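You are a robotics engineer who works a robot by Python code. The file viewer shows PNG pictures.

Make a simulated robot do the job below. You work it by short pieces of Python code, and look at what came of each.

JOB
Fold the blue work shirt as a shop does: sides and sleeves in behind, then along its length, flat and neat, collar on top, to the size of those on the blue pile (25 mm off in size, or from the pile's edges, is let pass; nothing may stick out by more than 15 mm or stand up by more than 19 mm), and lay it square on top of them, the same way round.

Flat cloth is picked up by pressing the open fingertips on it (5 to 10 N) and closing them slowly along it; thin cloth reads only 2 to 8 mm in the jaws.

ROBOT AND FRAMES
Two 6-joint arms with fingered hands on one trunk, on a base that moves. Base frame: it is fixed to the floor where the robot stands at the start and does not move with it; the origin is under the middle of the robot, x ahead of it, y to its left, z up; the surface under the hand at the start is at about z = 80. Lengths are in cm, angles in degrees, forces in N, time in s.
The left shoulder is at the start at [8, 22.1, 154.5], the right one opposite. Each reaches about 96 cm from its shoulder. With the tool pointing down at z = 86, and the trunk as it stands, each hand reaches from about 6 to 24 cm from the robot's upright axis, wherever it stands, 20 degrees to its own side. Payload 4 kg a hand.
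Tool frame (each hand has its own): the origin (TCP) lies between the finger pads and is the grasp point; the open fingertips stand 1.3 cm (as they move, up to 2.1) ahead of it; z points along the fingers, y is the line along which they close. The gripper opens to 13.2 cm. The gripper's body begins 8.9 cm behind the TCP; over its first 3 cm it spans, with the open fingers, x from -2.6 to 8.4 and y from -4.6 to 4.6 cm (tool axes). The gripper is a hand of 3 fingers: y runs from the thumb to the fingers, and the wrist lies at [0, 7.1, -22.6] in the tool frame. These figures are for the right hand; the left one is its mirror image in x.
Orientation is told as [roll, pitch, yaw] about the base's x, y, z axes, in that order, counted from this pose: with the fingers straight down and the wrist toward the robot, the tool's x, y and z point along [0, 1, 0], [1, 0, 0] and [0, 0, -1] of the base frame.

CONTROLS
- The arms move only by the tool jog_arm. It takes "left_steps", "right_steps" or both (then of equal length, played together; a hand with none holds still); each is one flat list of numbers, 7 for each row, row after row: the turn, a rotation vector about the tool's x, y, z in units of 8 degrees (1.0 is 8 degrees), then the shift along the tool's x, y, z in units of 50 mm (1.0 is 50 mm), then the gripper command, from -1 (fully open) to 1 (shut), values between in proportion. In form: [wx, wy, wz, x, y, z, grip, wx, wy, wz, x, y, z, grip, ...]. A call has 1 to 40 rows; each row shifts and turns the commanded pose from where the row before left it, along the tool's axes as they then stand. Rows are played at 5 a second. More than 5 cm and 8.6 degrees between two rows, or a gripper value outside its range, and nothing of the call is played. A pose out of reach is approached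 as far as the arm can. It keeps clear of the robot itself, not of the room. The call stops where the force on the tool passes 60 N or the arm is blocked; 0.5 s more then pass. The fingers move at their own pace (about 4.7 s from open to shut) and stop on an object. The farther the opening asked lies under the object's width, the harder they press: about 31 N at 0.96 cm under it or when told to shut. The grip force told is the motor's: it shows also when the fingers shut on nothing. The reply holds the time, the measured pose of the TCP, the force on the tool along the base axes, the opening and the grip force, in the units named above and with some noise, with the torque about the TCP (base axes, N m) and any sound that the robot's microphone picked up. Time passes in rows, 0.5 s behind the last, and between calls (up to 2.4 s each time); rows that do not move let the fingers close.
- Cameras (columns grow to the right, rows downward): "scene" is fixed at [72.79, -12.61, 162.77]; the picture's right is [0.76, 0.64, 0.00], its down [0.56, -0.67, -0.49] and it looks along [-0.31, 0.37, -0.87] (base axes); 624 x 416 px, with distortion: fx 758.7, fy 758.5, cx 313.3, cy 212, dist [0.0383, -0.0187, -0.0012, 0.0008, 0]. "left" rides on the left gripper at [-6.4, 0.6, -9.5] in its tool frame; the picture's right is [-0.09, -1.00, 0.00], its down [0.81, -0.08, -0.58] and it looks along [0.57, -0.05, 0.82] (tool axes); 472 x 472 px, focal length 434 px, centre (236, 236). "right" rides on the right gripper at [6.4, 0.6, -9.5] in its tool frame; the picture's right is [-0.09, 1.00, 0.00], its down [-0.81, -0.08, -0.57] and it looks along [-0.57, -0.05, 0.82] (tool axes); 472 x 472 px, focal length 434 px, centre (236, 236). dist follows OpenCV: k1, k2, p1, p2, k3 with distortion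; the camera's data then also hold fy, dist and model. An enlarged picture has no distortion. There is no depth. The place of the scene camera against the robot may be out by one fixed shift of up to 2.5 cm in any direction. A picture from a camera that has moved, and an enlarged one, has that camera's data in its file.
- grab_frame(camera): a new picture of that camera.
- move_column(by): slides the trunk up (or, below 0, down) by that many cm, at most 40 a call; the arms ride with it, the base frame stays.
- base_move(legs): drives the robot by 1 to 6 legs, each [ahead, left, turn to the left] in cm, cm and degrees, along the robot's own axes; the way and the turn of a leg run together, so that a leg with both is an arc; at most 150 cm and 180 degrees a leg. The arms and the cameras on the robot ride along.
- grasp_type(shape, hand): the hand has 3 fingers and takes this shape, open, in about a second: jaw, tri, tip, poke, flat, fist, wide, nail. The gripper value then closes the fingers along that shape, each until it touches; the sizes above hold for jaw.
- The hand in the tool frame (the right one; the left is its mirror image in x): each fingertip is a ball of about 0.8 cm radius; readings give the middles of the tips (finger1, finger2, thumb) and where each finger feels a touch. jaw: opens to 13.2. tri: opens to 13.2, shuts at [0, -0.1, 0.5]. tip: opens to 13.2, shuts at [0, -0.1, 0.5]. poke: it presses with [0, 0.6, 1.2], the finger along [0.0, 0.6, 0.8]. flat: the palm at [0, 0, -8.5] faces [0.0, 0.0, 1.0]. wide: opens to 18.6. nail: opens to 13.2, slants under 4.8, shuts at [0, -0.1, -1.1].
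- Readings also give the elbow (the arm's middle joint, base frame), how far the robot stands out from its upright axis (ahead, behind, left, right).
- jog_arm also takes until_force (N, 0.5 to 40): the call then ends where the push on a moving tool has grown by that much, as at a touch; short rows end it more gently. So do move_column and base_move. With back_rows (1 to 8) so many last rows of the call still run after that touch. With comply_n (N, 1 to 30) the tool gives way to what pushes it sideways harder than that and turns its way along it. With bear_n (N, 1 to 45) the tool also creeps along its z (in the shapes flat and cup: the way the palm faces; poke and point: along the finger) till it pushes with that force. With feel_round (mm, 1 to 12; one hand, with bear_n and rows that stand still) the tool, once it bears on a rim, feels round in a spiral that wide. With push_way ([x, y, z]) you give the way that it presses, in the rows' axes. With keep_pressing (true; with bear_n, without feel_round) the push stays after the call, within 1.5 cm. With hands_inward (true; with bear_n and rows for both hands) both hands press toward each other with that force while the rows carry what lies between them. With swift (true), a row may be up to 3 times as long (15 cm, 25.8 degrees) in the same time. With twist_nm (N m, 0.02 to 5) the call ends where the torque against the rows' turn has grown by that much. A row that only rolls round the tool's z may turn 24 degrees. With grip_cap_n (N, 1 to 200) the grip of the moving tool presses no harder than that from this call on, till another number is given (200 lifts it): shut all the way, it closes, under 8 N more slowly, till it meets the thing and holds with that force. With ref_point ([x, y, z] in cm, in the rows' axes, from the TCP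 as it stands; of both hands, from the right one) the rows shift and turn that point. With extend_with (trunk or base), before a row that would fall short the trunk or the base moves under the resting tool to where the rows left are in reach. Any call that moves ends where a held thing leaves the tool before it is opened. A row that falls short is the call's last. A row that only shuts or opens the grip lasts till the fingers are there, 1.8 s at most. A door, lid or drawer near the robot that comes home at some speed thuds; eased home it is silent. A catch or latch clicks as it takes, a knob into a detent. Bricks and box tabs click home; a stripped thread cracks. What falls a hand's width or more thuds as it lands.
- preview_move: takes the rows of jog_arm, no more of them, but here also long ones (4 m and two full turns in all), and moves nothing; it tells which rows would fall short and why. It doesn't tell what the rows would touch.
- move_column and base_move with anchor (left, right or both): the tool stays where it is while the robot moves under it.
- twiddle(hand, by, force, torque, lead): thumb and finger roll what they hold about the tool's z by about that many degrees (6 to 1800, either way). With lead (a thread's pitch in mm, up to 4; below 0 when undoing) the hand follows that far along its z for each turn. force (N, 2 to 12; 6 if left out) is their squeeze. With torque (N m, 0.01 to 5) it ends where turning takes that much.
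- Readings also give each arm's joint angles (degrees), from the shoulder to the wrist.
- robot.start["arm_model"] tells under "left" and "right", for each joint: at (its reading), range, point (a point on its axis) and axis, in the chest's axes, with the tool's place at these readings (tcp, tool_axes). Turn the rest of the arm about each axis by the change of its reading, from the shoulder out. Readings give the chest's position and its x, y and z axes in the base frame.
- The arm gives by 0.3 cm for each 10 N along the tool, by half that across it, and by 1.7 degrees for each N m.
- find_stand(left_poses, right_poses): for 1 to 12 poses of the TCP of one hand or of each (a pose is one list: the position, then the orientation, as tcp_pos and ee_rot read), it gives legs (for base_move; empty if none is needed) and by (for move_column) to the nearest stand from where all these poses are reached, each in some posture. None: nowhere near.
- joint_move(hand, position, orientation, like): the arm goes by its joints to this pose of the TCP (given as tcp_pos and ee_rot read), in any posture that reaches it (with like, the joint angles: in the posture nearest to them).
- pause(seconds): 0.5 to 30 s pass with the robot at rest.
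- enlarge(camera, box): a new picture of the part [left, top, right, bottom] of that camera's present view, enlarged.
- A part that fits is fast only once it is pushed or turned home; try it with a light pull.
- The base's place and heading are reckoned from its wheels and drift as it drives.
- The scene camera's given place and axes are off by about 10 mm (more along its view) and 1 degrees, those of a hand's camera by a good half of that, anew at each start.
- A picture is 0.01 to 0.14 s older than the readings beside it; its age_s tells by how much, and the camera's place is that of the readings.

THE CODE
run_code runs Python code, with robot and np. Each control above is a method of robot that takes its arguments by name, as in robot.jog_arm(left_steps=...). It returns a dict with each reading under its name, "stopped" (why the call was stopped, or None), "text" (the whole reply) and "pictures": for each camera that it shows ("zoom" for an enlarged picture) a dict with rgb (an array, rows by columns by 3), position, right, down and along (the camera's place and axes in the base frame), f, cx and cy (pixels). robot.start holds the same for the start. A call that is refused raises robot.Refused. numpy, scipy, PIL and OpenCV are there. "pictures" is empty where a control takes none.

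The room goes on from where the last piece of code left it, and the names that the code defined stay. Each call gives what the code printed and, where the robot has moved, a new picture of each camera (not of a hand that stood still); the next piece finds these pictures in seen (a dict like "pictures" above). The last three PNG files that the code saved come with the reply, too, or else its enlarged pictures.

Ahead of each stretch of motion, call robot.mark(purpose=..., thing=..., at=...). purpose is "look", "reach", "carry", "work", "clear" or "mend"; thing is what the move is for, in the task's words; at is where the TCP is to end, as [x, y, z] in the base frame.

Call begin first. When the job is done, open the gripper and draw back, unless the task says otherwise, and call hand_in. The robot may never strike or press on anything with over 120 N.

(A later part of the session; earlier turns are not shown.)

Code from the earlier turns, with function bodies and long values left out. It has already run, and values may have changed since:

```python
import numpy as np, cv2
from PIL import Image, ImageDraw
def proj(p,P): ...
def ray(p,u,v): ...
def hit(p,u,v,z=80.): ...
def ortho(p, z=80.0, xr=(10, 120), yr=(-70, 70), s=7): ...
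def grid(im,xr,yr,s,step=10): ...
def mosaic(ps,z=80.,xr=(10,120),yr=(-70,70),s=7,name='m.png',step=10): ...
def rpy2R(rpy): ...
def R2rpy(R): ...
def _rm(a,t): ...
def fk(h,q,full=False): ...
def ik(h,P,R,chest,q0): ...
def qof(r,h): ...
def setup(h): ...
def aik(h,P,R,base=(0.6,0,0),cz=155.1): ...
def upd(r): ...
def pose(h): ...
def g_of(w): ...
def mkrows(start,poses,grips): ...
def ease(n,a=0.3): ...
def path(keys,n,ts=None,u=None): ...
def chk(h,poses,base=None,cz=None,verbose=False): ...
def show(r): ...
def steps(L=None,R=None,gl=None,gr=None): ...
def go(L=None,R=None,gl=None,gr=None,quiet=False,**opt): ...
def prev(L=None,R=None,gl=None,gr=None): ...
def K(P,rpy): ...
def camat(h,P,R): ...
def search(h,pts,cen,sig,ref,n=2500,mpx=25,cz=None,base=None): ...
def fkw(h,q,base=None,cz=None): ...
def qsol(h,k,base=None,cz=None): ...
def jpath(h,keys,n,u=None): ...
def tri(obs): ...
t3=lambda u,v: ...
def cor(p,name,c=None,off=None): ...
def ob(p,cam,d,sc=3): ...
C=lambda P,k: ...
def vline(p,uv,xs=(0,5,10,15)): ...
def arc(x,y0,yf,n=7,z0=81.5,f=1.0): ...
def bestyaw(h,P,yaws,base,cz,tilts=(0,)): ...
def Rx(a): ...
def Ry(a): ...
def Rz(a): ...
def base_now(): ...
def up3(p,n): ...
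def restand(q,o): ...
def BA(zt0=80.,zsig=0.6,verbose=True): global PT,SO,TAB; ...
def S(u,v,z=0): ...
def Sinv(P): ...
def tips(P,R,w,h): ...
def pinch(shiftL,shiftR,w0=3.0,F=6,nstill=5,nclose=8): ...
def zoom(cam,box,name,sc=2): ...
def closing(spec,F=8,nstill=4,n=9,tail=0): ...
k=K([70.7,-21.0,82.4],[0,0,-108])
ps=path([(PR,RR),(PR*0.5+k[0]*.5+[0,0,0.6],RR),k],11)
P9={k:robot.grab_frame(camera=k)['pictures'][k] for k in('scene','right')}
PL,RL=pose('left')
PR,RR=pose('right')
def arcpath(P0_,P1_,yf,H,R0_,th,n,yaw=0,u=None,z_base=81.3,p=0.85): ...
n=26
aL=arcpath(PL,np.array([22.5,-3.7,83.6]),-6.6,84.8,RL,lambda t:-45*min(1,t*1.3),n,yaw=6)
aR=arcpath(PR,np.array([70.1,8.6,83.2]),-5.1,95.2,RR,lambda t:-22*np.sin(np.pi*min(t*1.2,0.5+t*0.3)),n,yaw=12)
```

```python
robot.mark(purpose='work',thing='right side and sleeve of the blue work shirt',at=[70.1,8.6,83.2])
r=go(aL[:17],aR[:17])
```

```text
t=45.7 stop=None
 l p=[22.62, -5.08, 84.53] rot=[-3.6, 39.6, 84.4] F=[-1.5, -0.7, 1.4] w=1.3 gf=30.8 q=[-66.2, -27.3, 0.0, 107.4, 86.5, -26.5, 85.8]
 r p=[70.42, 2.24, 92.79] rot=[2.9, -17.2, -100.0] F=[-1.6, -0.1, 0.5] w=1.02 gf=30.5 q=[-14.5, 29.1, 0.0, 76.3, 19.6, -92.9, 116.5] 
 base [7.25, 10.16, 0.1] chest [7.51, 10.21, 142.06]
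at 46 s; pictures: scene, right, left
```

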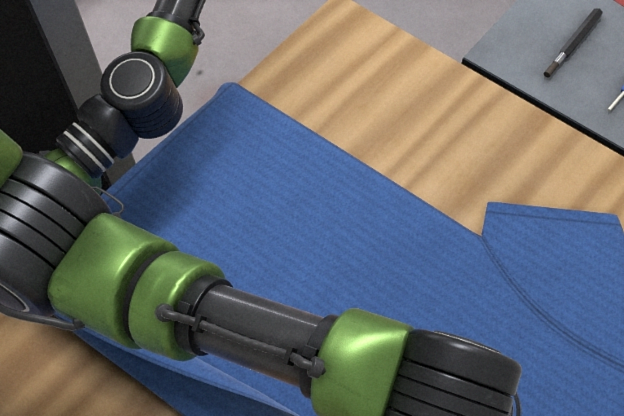

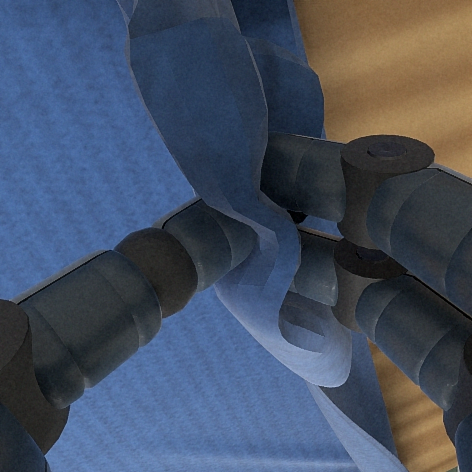

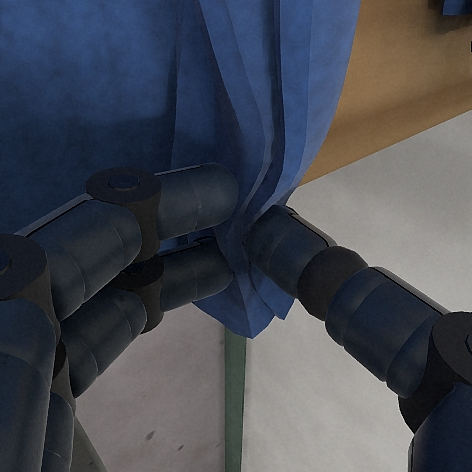

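```python
robot.mark(purpose='work',thing='right side and sleeve of the blue work shirt',at=[70.1,8.6,83.2])
r=go(aL[17:],aR[17:])
```

```text
t=48.9 stop=None
 l p=[22.53, -3.66, 83.55] rot=[-2.1, 45.2, 87.0] F=[-1.4, -1.0, 1.4] w=1.32 gf=30.9 q=[-63.9, -29.3, 0.0, 103.4, 109.1, -29.5, 64.2]
 r p=[70.15, 8.61, 83.14] rot=[1.7, -12.9, -96.3] F=[-1.1, -0.2, 0.1] w=1.02 gf=31.2 q=[-18.8, 31.5, 0.0, 56.0, 24.5, -75.2, 110.9] 
 base [7.25, 10.16, 0.1] chest [7.52, 10.25, 142.06]
at 49 s; pictures: scene, right, left
```

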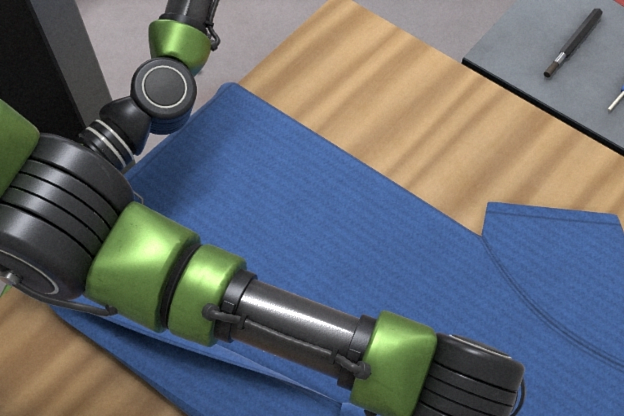

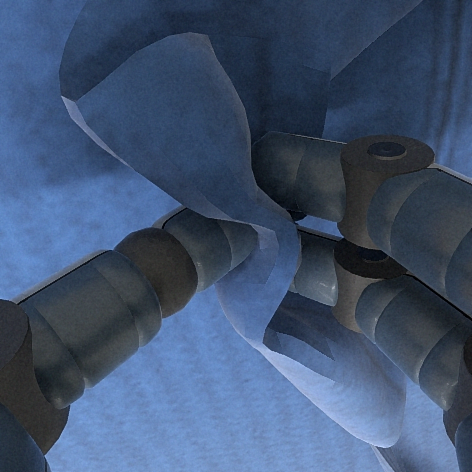

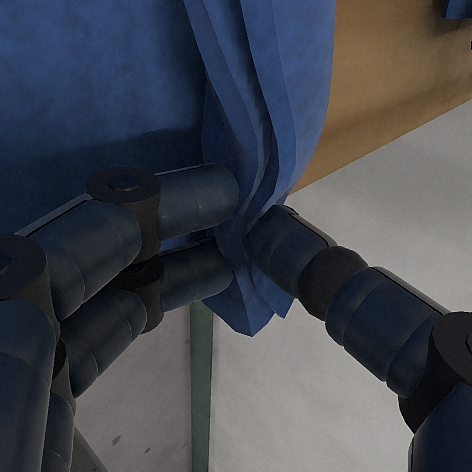

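```python
P10=dict(seen)
mosaic([C(P10,'scene')],z=80.9,xr=(14,76),yr=(-20,50),s=14,name='c.png',step=5);
zoom('scene',[20,260,400,416],'a.png');
```

```text
at 53 s; pictures: c.png, a.png
```

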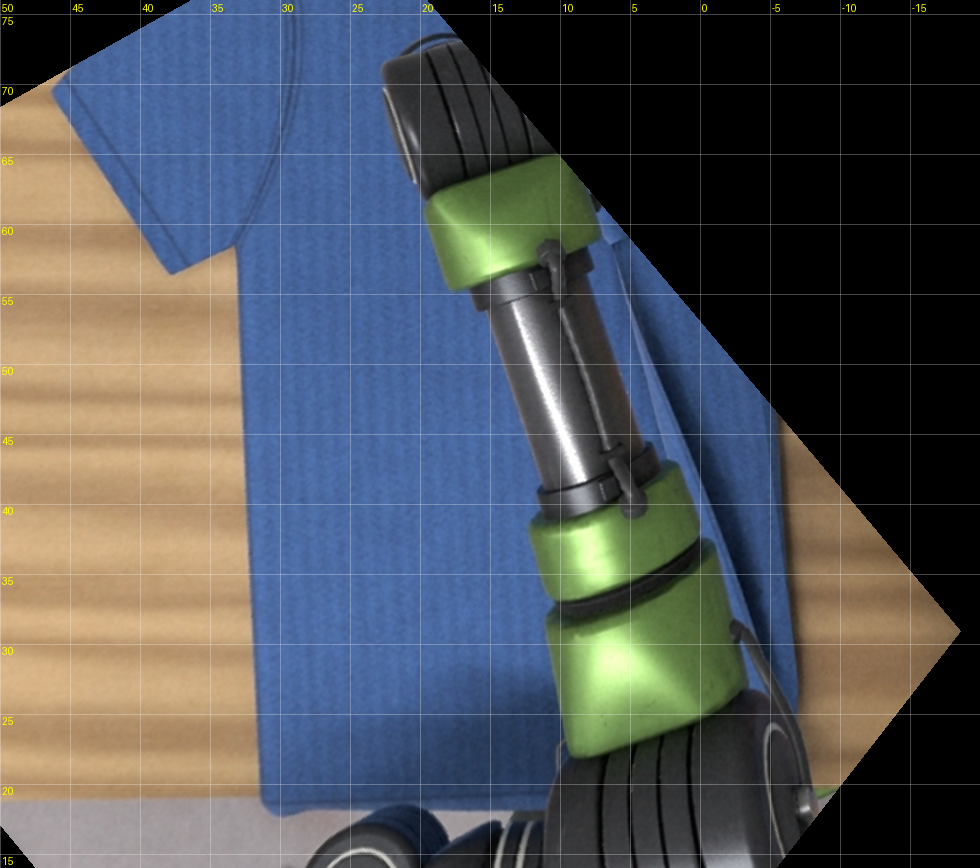

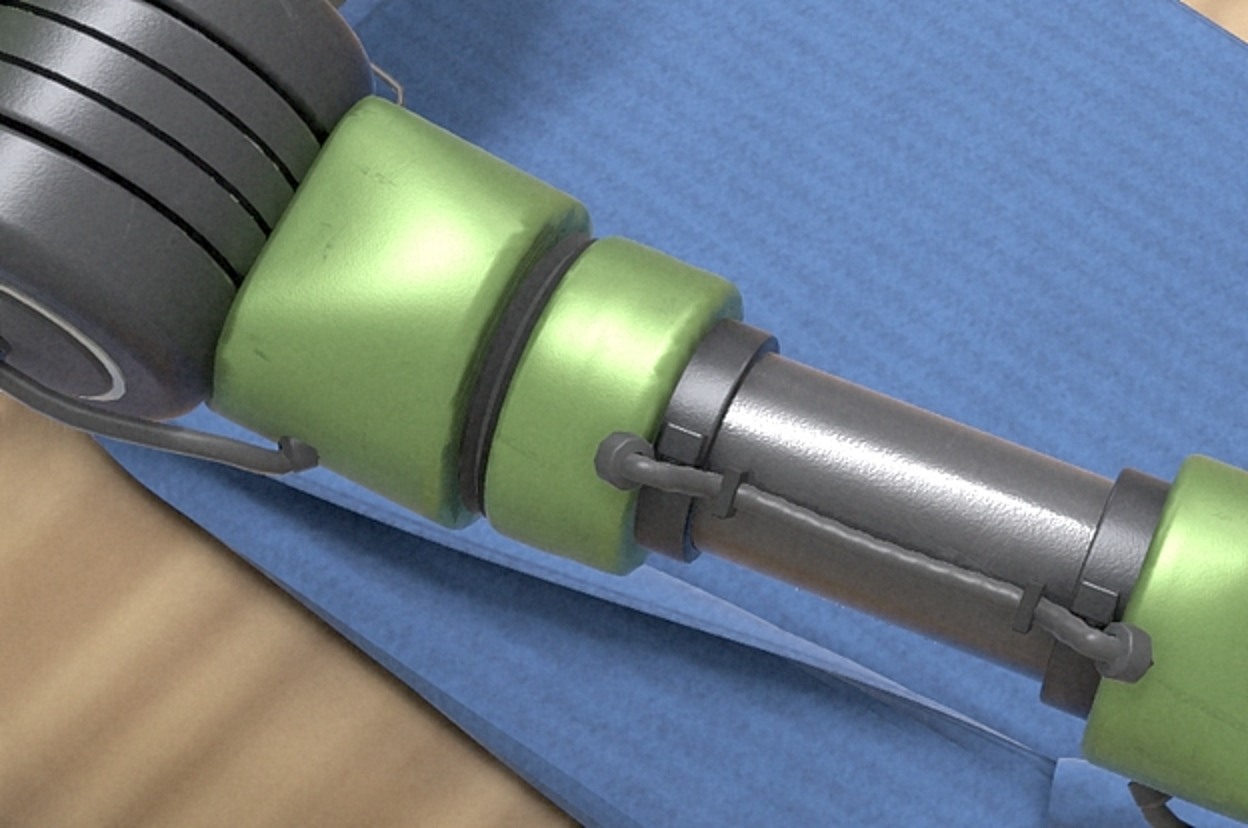

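```python
robot.mark(purpose='work',thing='right side edge of the blue work shirt',at=[22.5,0.3,83.8])
PL,RL=pose('left')
n=12
ys=[0,0,0]+list(np.linspace(0.3,4,9))
ps=[(PL+np.array([0,y,min(0.3,0.1*(i+1))]),RL) for i,y in enumerate(ys)]
r=go(ps,None,gl=g_of(2.2))
```

```text
t=56.9 stop=None
 l p=[22.51, 0.38, 83.89] rot=[-2.1, 45.2, 87.0] F=[-2.0, -1.6, 1.1] w=2.16 gf=0.0 q=[-56.1, -34.4, 0.0, 106.4, 106.5, -37.2, 64.6]
 r p=[70.13, 8.59, 83.15] rot=[1.7, -12.9, -96.3] F=[-0.9, 0.0, 0.1] w=1.02 gf=30.7 q=[-18.8, 31.5, 0.0, 56.1, 24.6, -75.2, 110.9] 
 base [7.25, 10.16, 0.1] chest [7.5, 10.26, 142.06]
at 57 s; pictures: scene, left
```

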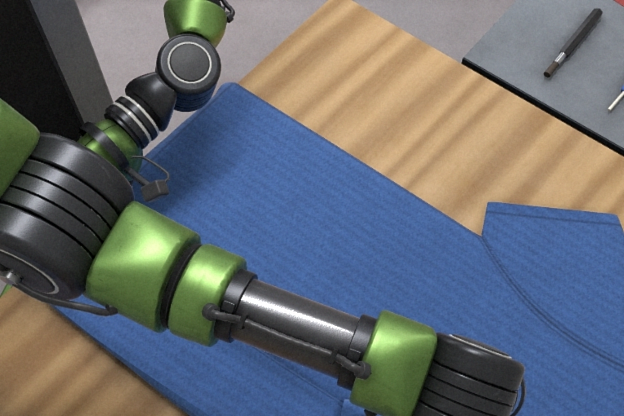

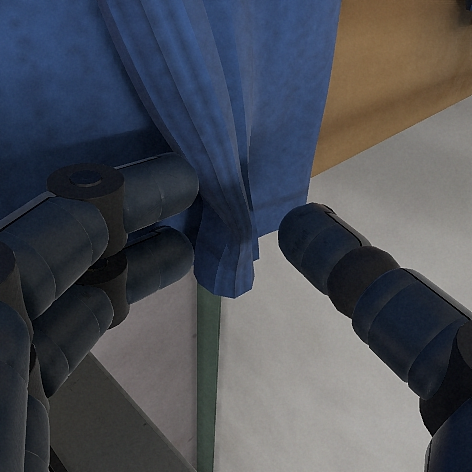

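```python
P11=dict(seen)
zoom('left',[90,80,350,340],'a.png'); zoom('scene',[20,260,400,416],'b.png');
```

```text
at 57 s; pictures: a.png, b.png
```

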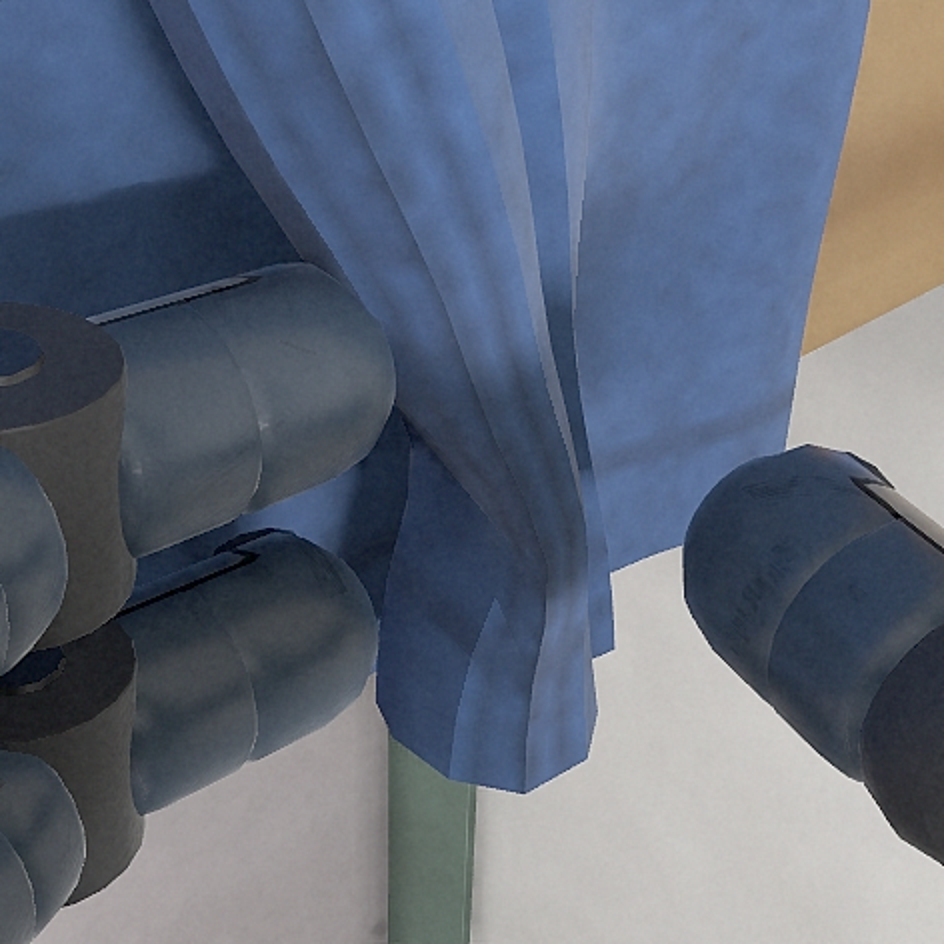

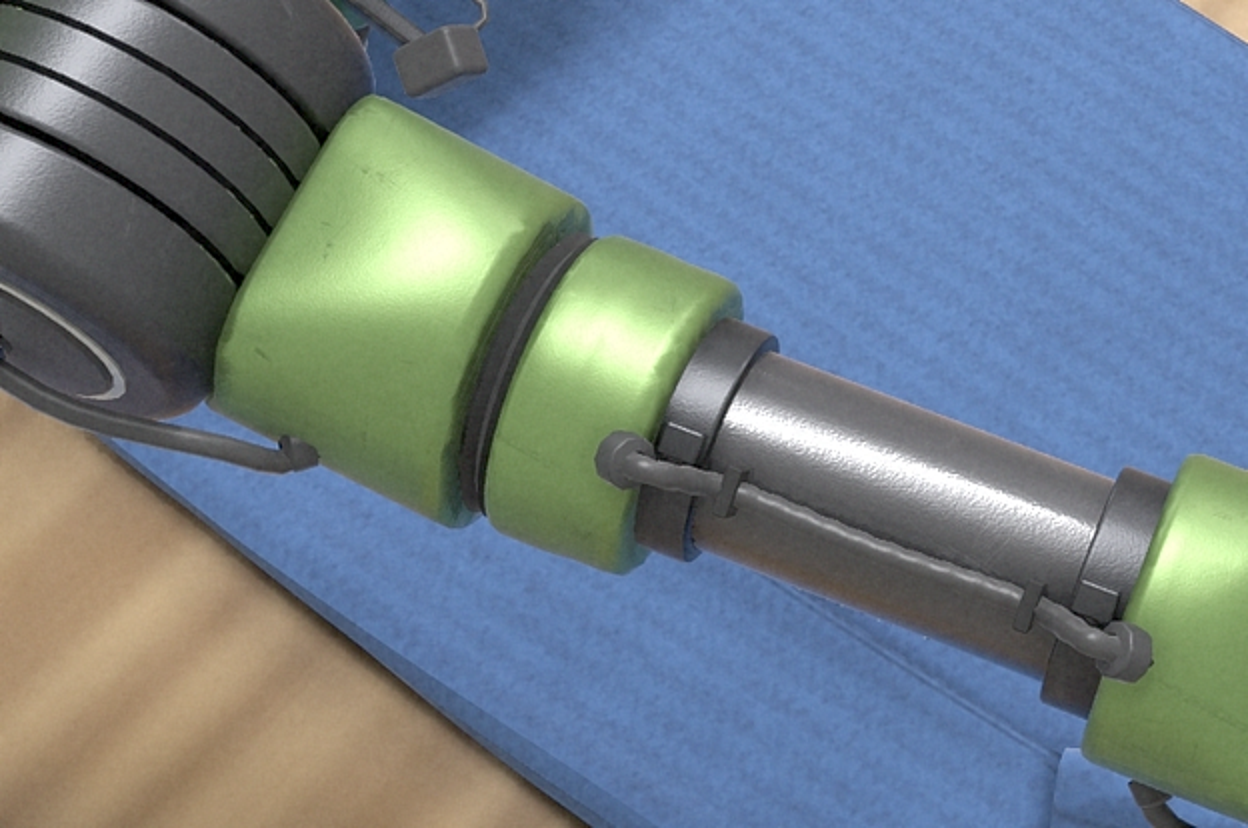

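```python
robot.mark(purpose='work',thing='right side edge of the blue work shirt',at=[22.5,5,84.2])
PL,RL=pose('left')
r=go(path([(PL,RL),(PL+np.array([0,4.6,0.3]),Rx(15)@RL)],8),None)
zoom('left',[130,60,430,360],'a.png');
```

```text
t=58.9 stop=None
 l p=[22.51, 4.97, 84.19] rot=[-1.1, 30.2, 87.6] F=[-1.4, -1.3, 1.1] w=2.16 gf=0.0 q=[-53.2, -38.5, 0.0, 117.6, 71.7, -38.3, 96.5]
 r p=[70.13, 8.59, 83.15] rot=[1.7, -12.9, -96.3] F=[-1.0, 0.0, 0.3] w=1.02 gf=30.6 q=[-18.8, 31.5, 0.0, 56.0, 24.6, -75.2, 110.9] 
 base [7.25, 10.16, 0.1] chest [7.48, 10.27, 142.06]
at 59 s; pictures: scene, left, a.png
```

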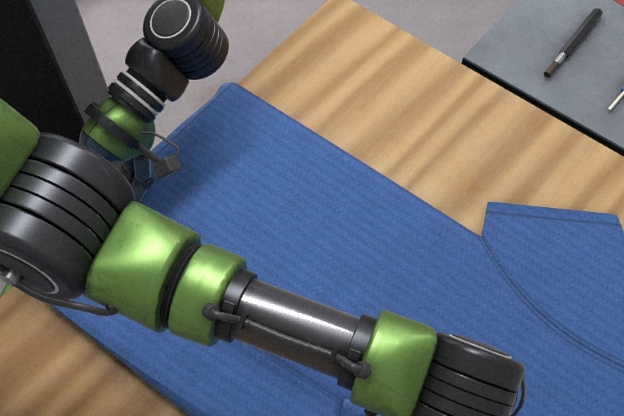

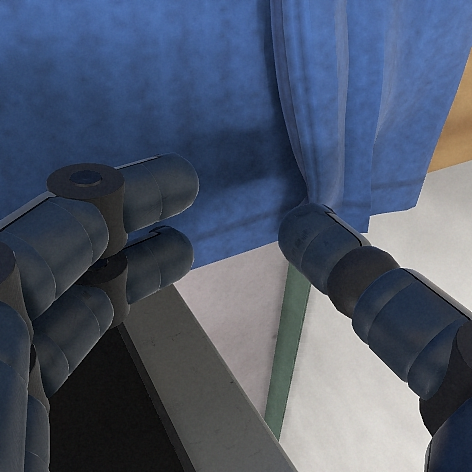

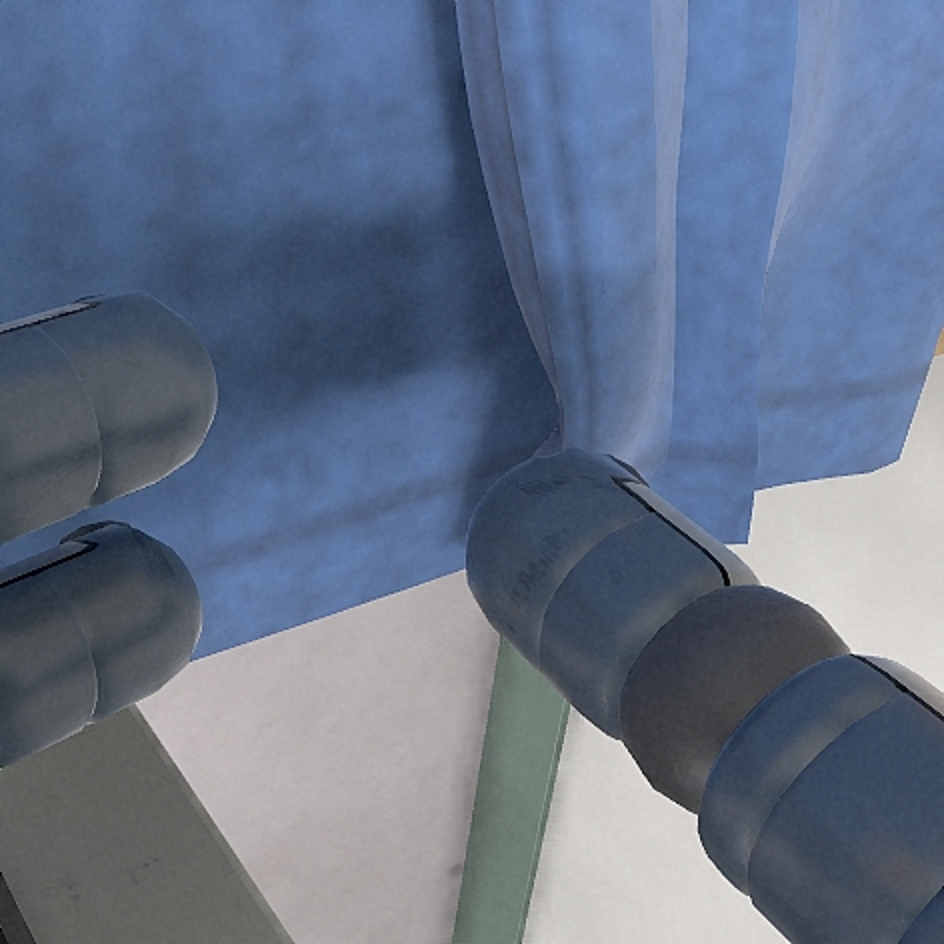

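```python
P12=dict(seen)
PR,RR=pose('right'); R1=Rx(8)@rpy2R([0,0,-98])
def tcp_for(tip,R,off): return np.array(tip,float)-R@np.array(off,float)
k1=(tcp_for([70.1,8.2,82.25],R1,[0,2.1,0.5]),R1)
k2=(k1[0]+[-0.8,5,-0.05],R1)
ps=path([(PR,RR),k1],6)+path([k1,k2],9)
print(np.round(chk('right',ps)),k1[0],k2[0])
robot.mark(purpose='work',thing='right sleeve of the blue work shirt',at=list(np.round(k2[0],1)))
r=go(None,ps,gr=[1,1,g_of(1.3),g_of(1.8),g_of(2.3)]+[g_of(2.6)]*10)
```

```text
[40. 40. 41. 41. 42. 42. 43. 43. 43. 43. 43. 42. 42. 42. 42.] [70.39226351 10.18973823 83.03455326] [69.59226351 15.18973823 82.98455326]
t=62.2 stop=None
 l p=[22.51, 4.97, 84.2] rot=[-1.1, 30.2, 87.6] F=[-1.6, -1.2, 1.1] w=2.16 gf=0.1 q=[-53.2, -38.5, 0.0, 117.7, 71.6, -38.3, 96.6]
 r p=[69.64, 15.18, 82.92] rot=[-1.2, 7.8, -97.9] F=[-0.1, -0.7, -0.3] w=2.48 gf=0.2 q=[-17.3, 30.2, 0.0, 54.1, 46.7, -68.2, 104.1] 
 base [7.25, 10.16, 0.1] chest [7.48, 10.28, 142.06]
at 62 s; pictures: scene, right
```

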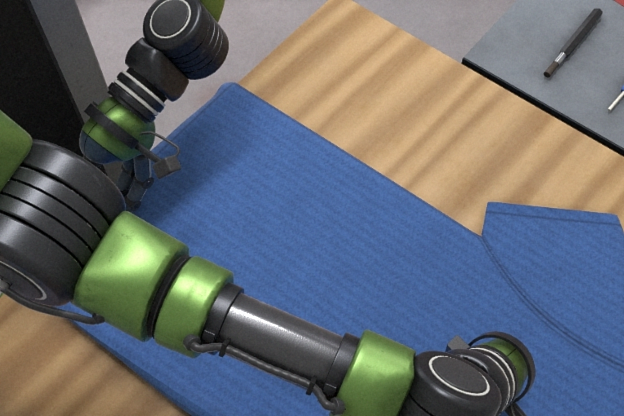

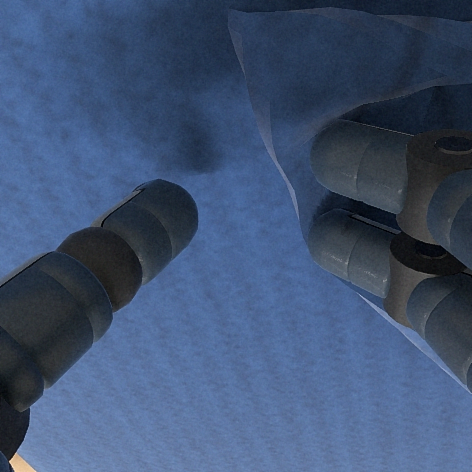

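```python
P13=dict(seen)
PR,RR=pose('right')
robot.mark(purpose='work',thing='right sleeve of the blue work shirt',at=[69.6,18.2,82.9])
r=go(None,path([(PR,RR),(PR+[0,3,0],RR)],6))
P14={k:robot.grab_frame(camera=k)['pictures'][k] for k in('scene','right')}
def edge_y(p,xs,z=80.9,yr=(-15,5)):
    im,m=ortho(p,z,(min(xs)-1,max(xs)+1),yr,20); out=[]
    for x in xs:
        row=im[int((max(xs)+1-x)*20)].astype(int); mm=m[int((max(xs)+1-x)*20)]
        wood=(row[:,0]>row[:,2]+5)&mm; i=np.where(wood)[0]
        out.append(round(yr[1]-i[0]/20,2) if len(i) else None)
    return out
for P in(P10,P12,P13,P14): print(edge_y(C(P,'scene'),[28,33,38,42,45]))
```

```text
t=63.8 stop=None
 l p=[22.52, 4.98, 84.2] rot=[-1.1, 30.2, 87.6] F=[-1.7, -0.9, 0.8] w=2.16 gf=0.1 q=[-53.2, -38.5, 0.0, 117.7, 71.6, -38.3, 96.6]
 r p=[69.59, 18.2, 82.91] rot=[-1.2, 7.8, -97.9] F=[0.0, -0.8, -0.6] w=2.48 gf=0.0 q=[-20.2, 32.4, 0.0, 50.4, 46.6, -65.1, 105.0] 
 base [7.25, 10.16, 0.1] chest [7.49, 10.29, 142.06]
[np.float64(5.0), np.float64(4.95), np.float64(5.0), np.float64(2.45), np.float64(5.0)]
[np.float64(5.0), np.float64(4.9), np.float64(5.0), np.float64(2.5), np.float64(5.0)]
[np.float64(5.0), np.float64(3.25), np.float64(5.0), np.float64(-5.8), np.float64(-5.55)]
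[np.float64(5.0), np.float64(5.0), np.float64(5.0), np.float64(3.2), np.float64(-5.5)]
at 64 s; pictures: scene, right
```

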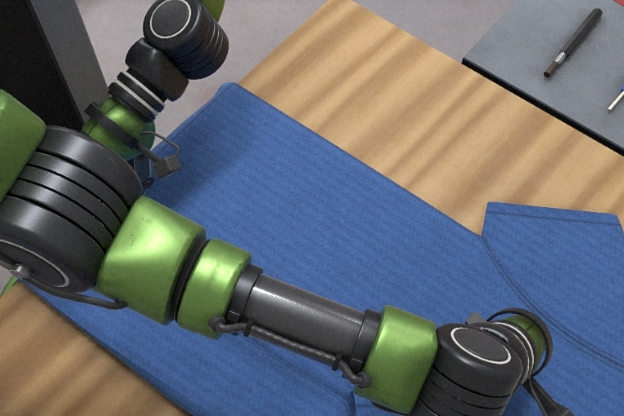

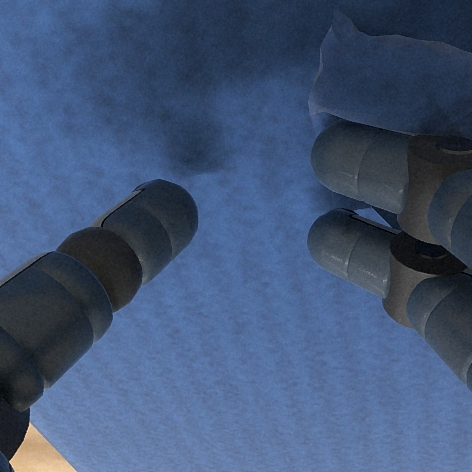

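```python
PR,RR=pose('right')
k1=(PR+[-0.2,2.6,0.0],RR); k2=(PR+[-1.5,2.6,4],Rx(-4)@RR); k3=(np.array([68,8,93.]),Rx(-14)@rpy2R([0,0,-102])); k4=(np.array([66,-14,94.]),Rx(-12)@rpy2R([0,0,-112]))
ps=path([(PR,RR),k1,k2,k3,k4],22,ts=[0,4.5,9,20,40])
print(np.round(chk('right',ps)))
robot.mark(purpose='clear',thing='right sleeve of the blue work shirt',at=[66,-14,94])
r=go(None,ps[:15],gr=g_of(5)); P15=robot.grab_frame(camera='right')['pictures']['right']
r=go(None,ps[15:],gr=g_of(5))
up3(P15,'a.png')
```

```text
[37. 35. 34. 35. 43. 45. 41. 37. 32. 28. 25. 23. 22. 21. 20. 19. 18. 18.
 17. 16. 16. 16.]
t=67.6 stop=None
 l p=[22.51, 4.94, 84.2] rot=[-1.1, 30.1, 87.6] F=[-1.6, -1.4, 0.9] w=2.16 gf=0.1 q=[-53.1, -38.5, 0.0, 117.6, 71.6, -38.3, 96.6]
 r p=[67.48, -1.42, 93.7] rot=[3.4, -12.6, -106.5] F=[-1.1, 0.1, 0.4] w=4.9 gf=0.1 q=[-9.7, 21.9, 0.0, 88.9, 23.2, -94.7, 120.2] 
 base [7.25, 10.16, 0.1] chest [7.47, 10.22, 142.06]
t=69.6 stop=None
 l p=[22.51, 4.91, 84.2] rot=[-1.1, 30.1, 87.6] F=[-1.4, -1.2, 0.8] w=2.16 gf=0.1 q=[-53.1, -38.5, 0.0, 117.6, 71.6, -38.3, 96.6]
 r p=[65.97, -14.09, 93.93] rot=[4.5, -11.2, -112.4] F=[-1.5, -0.3, 0.1] w=4.9 gf=0.1 q=[5.1, 17.7, 0.0, 95.4, 26.6, -98.9, 113.2] 
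 base [7.25, 10.16, 0.1] chest [7.45, 10.18, 142.06]
at 70 s; pictures: scene, right, a.png
```

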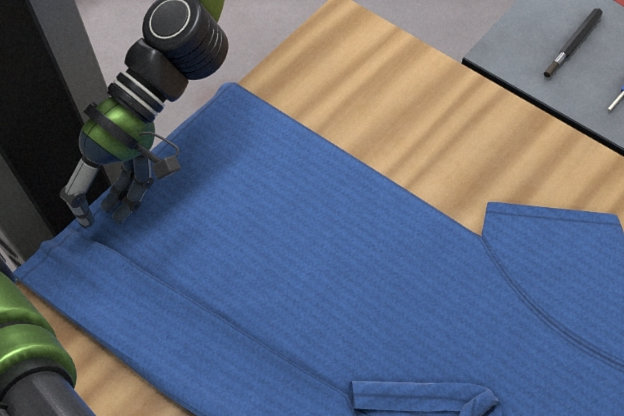

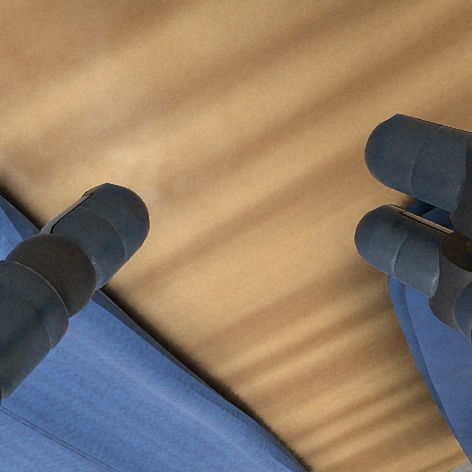

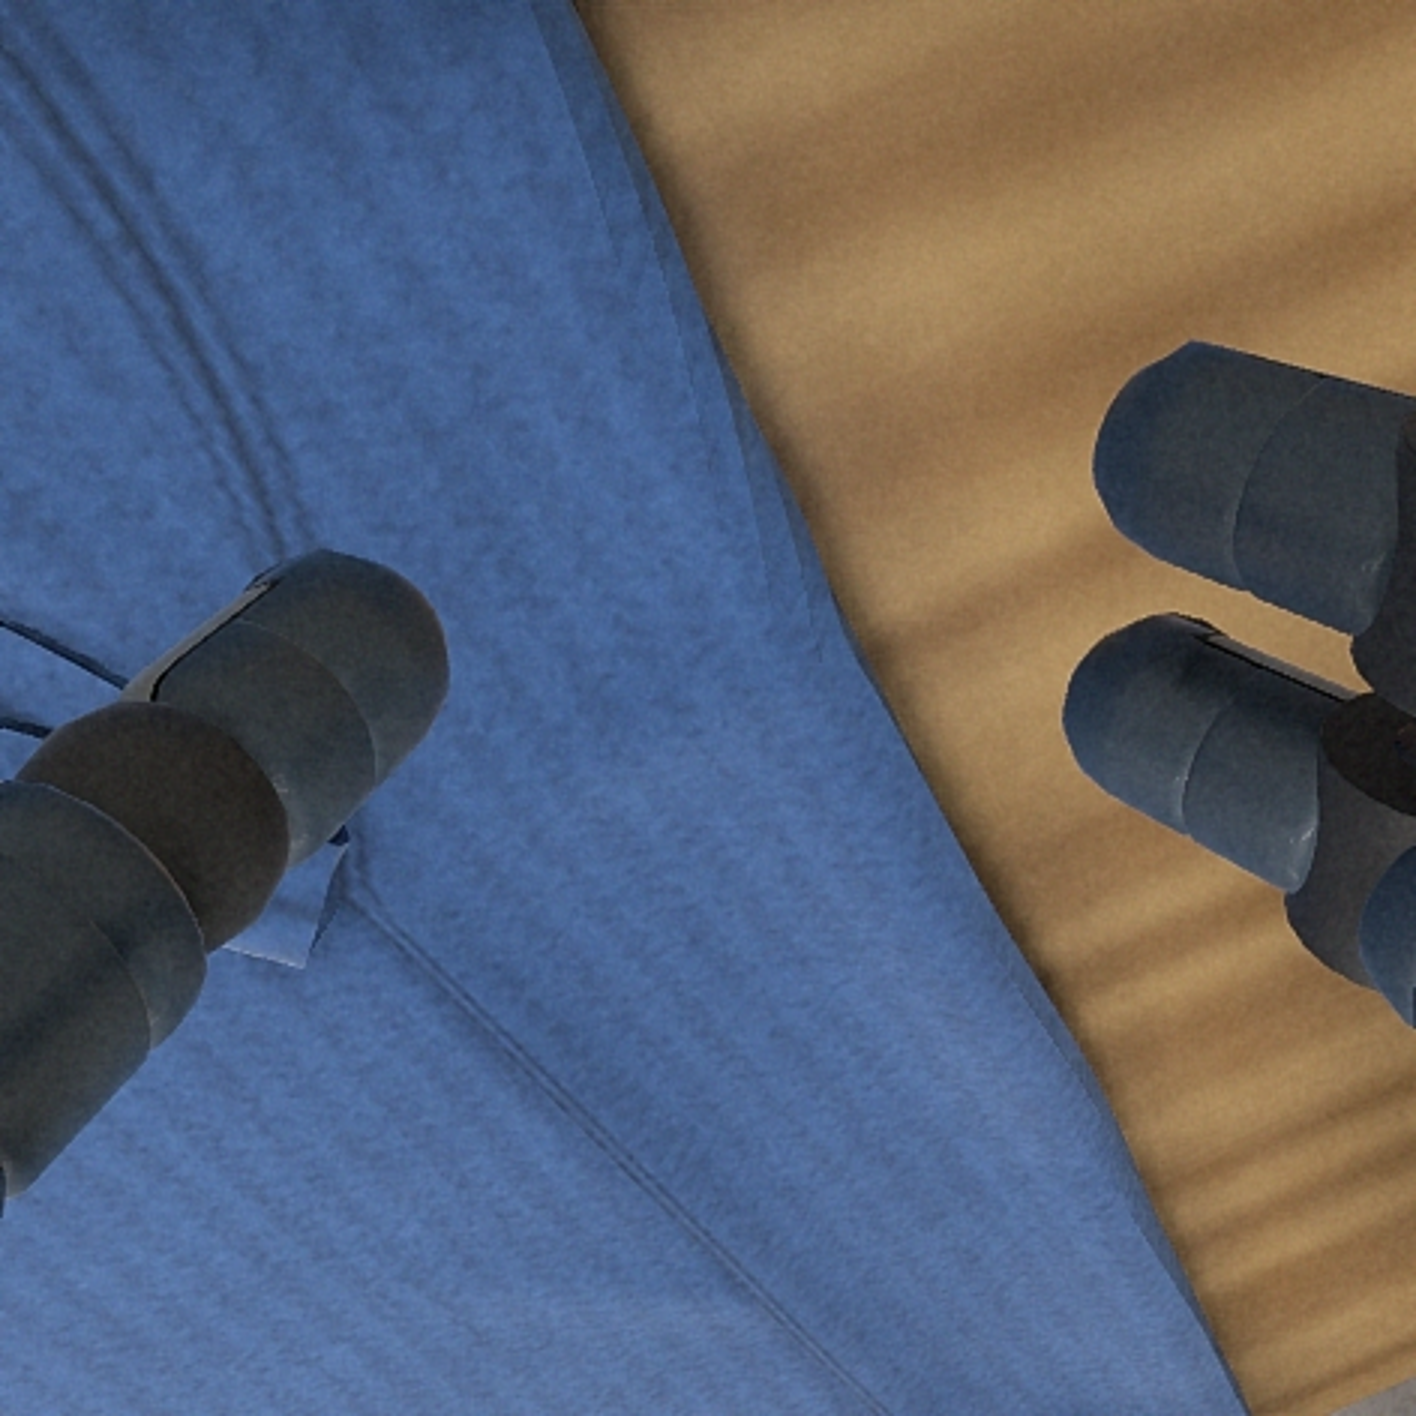

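```python
P16=dict(seen)
zoom('scene',[330,340,530,416],'a.png'); zoom('scene',[0,190,200,320],'b.png')
mosaic([cor(P15,'right'),C(P16,'scene')],z=80.9,xr=(14,80),yr=(-20,50),s=14,name='c.png',step=5);
```

```text
at 70 s; pictures: a.png, b.png, c.png
```

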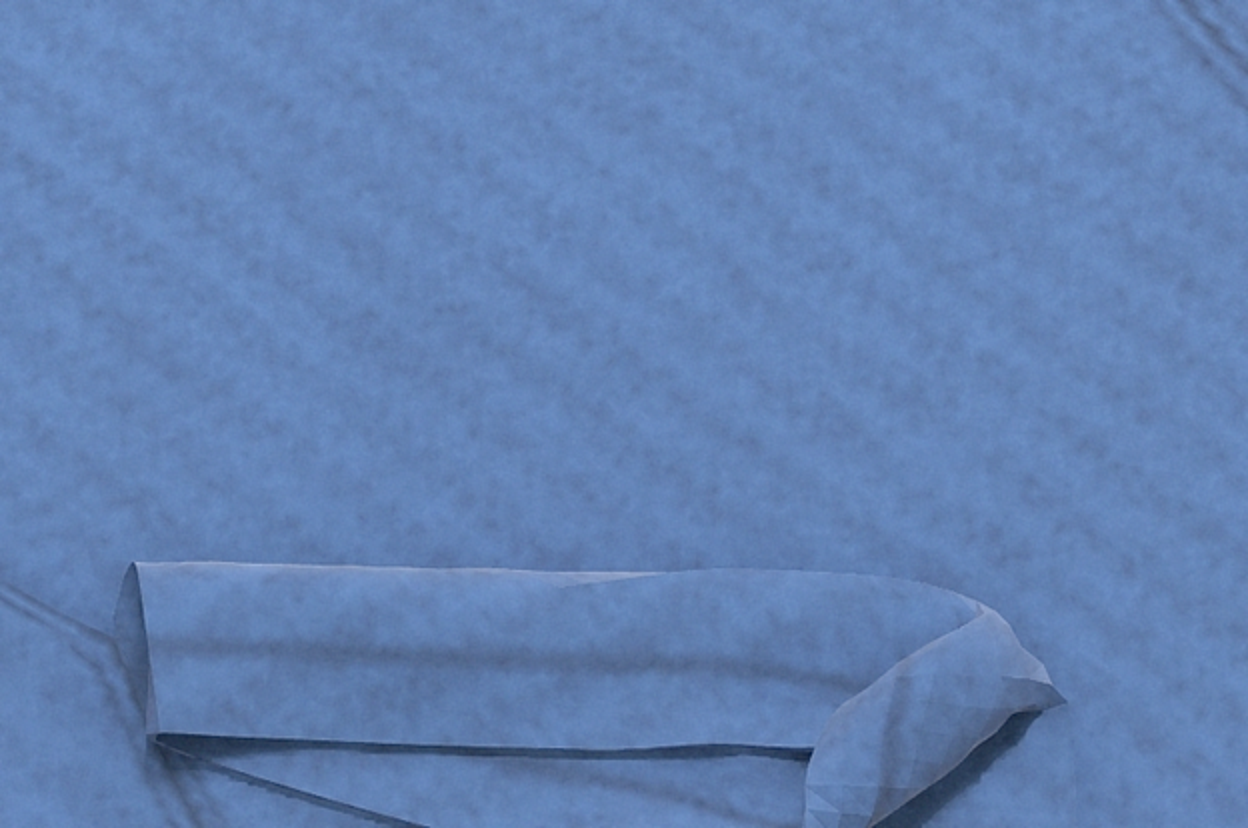

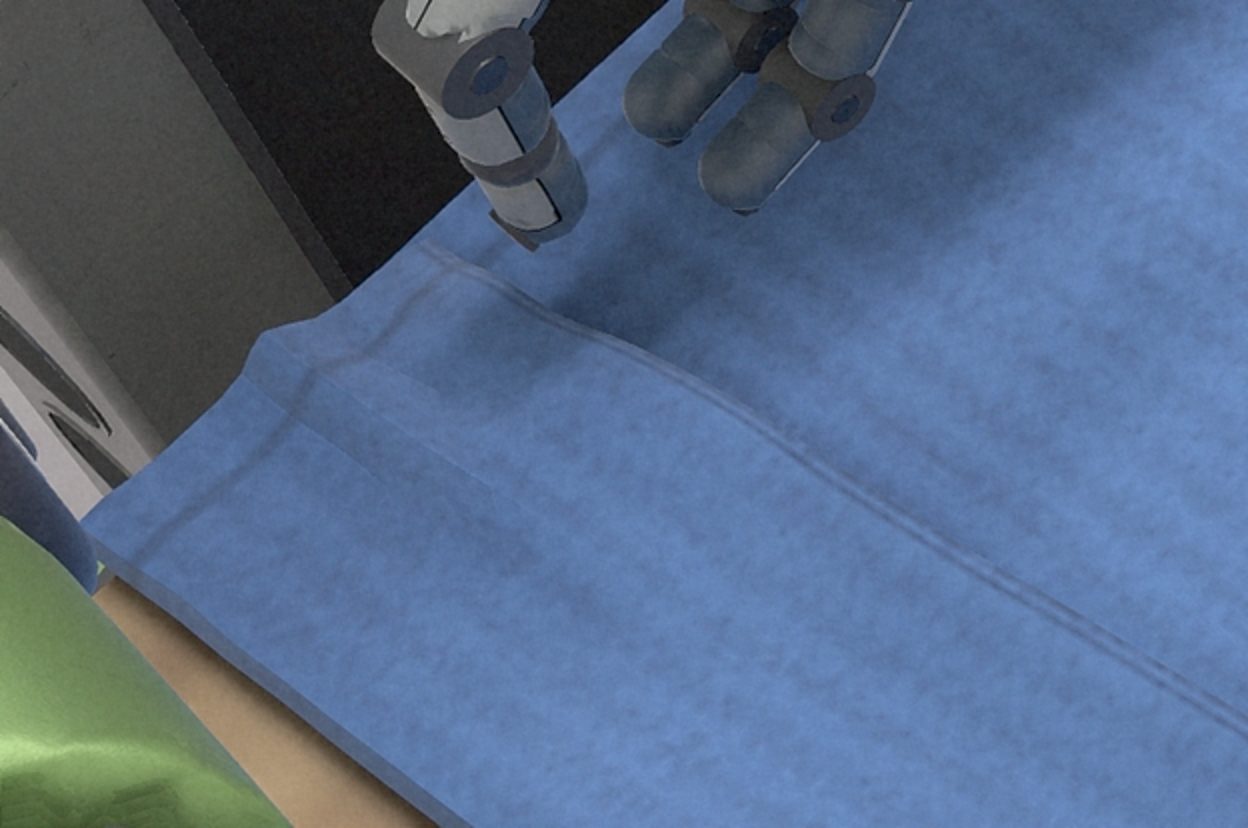

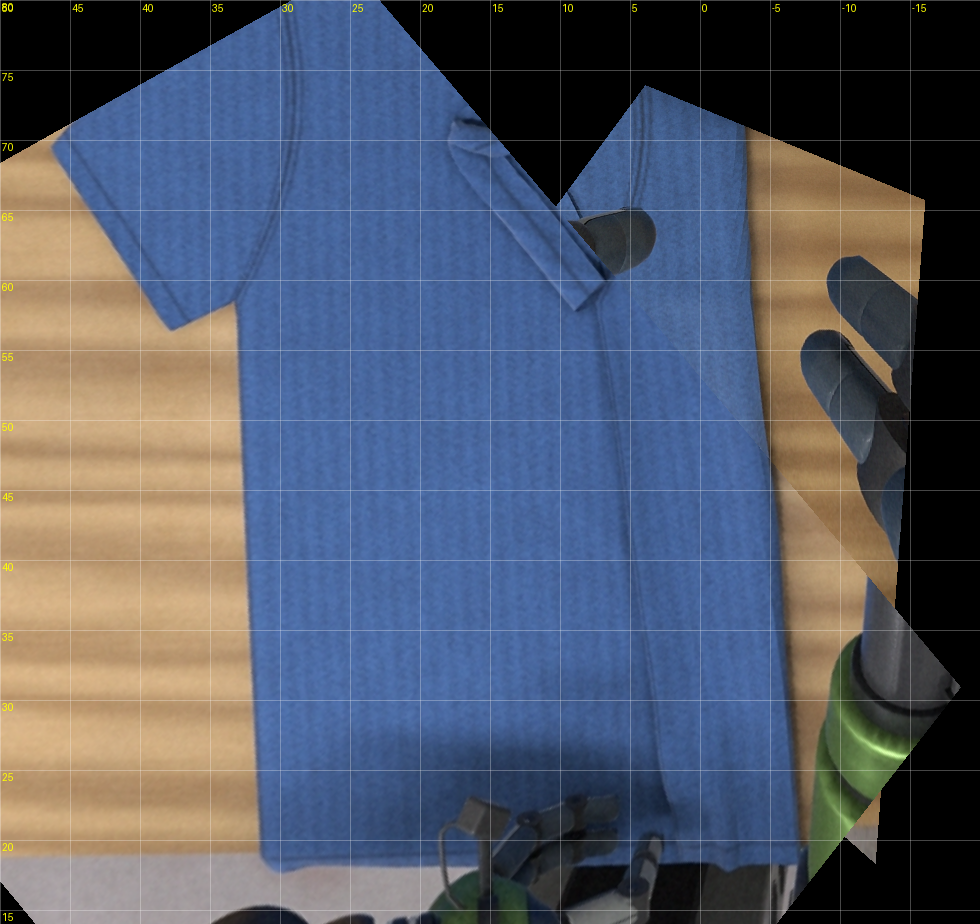

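```python
Z16=robot.enlarge(camera='scene',box=[420,350,540,416])['pictures']['zoom']
Image.fromarray((255*(Z16['rgb']/255.)**0.75).astype(np.uint8)).resize((Z16['rgb'].shape[1]*2,Z16['rgb'].shape[0]*2),Image.BICUBIC).save('a.png')
k=K([72.5,15.0,88.5],[0,0,-95])
ps=path([pose('right'),(np.array([70,4,92.5]),Rx(-5)@rpy2R([0,0,-101])),k],13)
print(np.round(chk('right',ps)))
robot.mark(purpose='mend',thing='right sleeve of the blue work shirt',at=[72.5,15,88.5])
r=go(None,ps,gr=g_of(4))
P17={'right':robot.grab_frame(camera='right')['pictures']['right']}
Image.fromarray((255*(P17['right']['rgb']/255.)**0.75).astype(np.uint8)).resize((1416,1416),Image.BICUBIC).save('b.png')
```

```text
[16. 17. 18. 19. 21. 22. 24. 26. 29. 32. 35. 38. 39.]
t=72.8 stop=None
 l p=[22.51, 4.98, 84.2] rot=[-1.1, 30.2, 87.6] F=[-1.7, -1.1, 0.6] w=2.16 gf=0.0 q=[-53.2, -38.5, 0.0, 117.7, 71.6, -38.2, 96.6]
 r p=[72.57, 15.06, 88.6] rot=[0.1, 0.0, -95.3] F=[-0.5, -0.9, 0.1] w=3.96 gf=0.0 q=[-19.1, 36.6, 0.0, 54.8, 37.0, -75.4, 110.1] 
 base [7.25, 10.16, 0.1] chest [7.5, 10.27, 142.06]
at 73 s; pictures: scene, right, a.png, b.png
```

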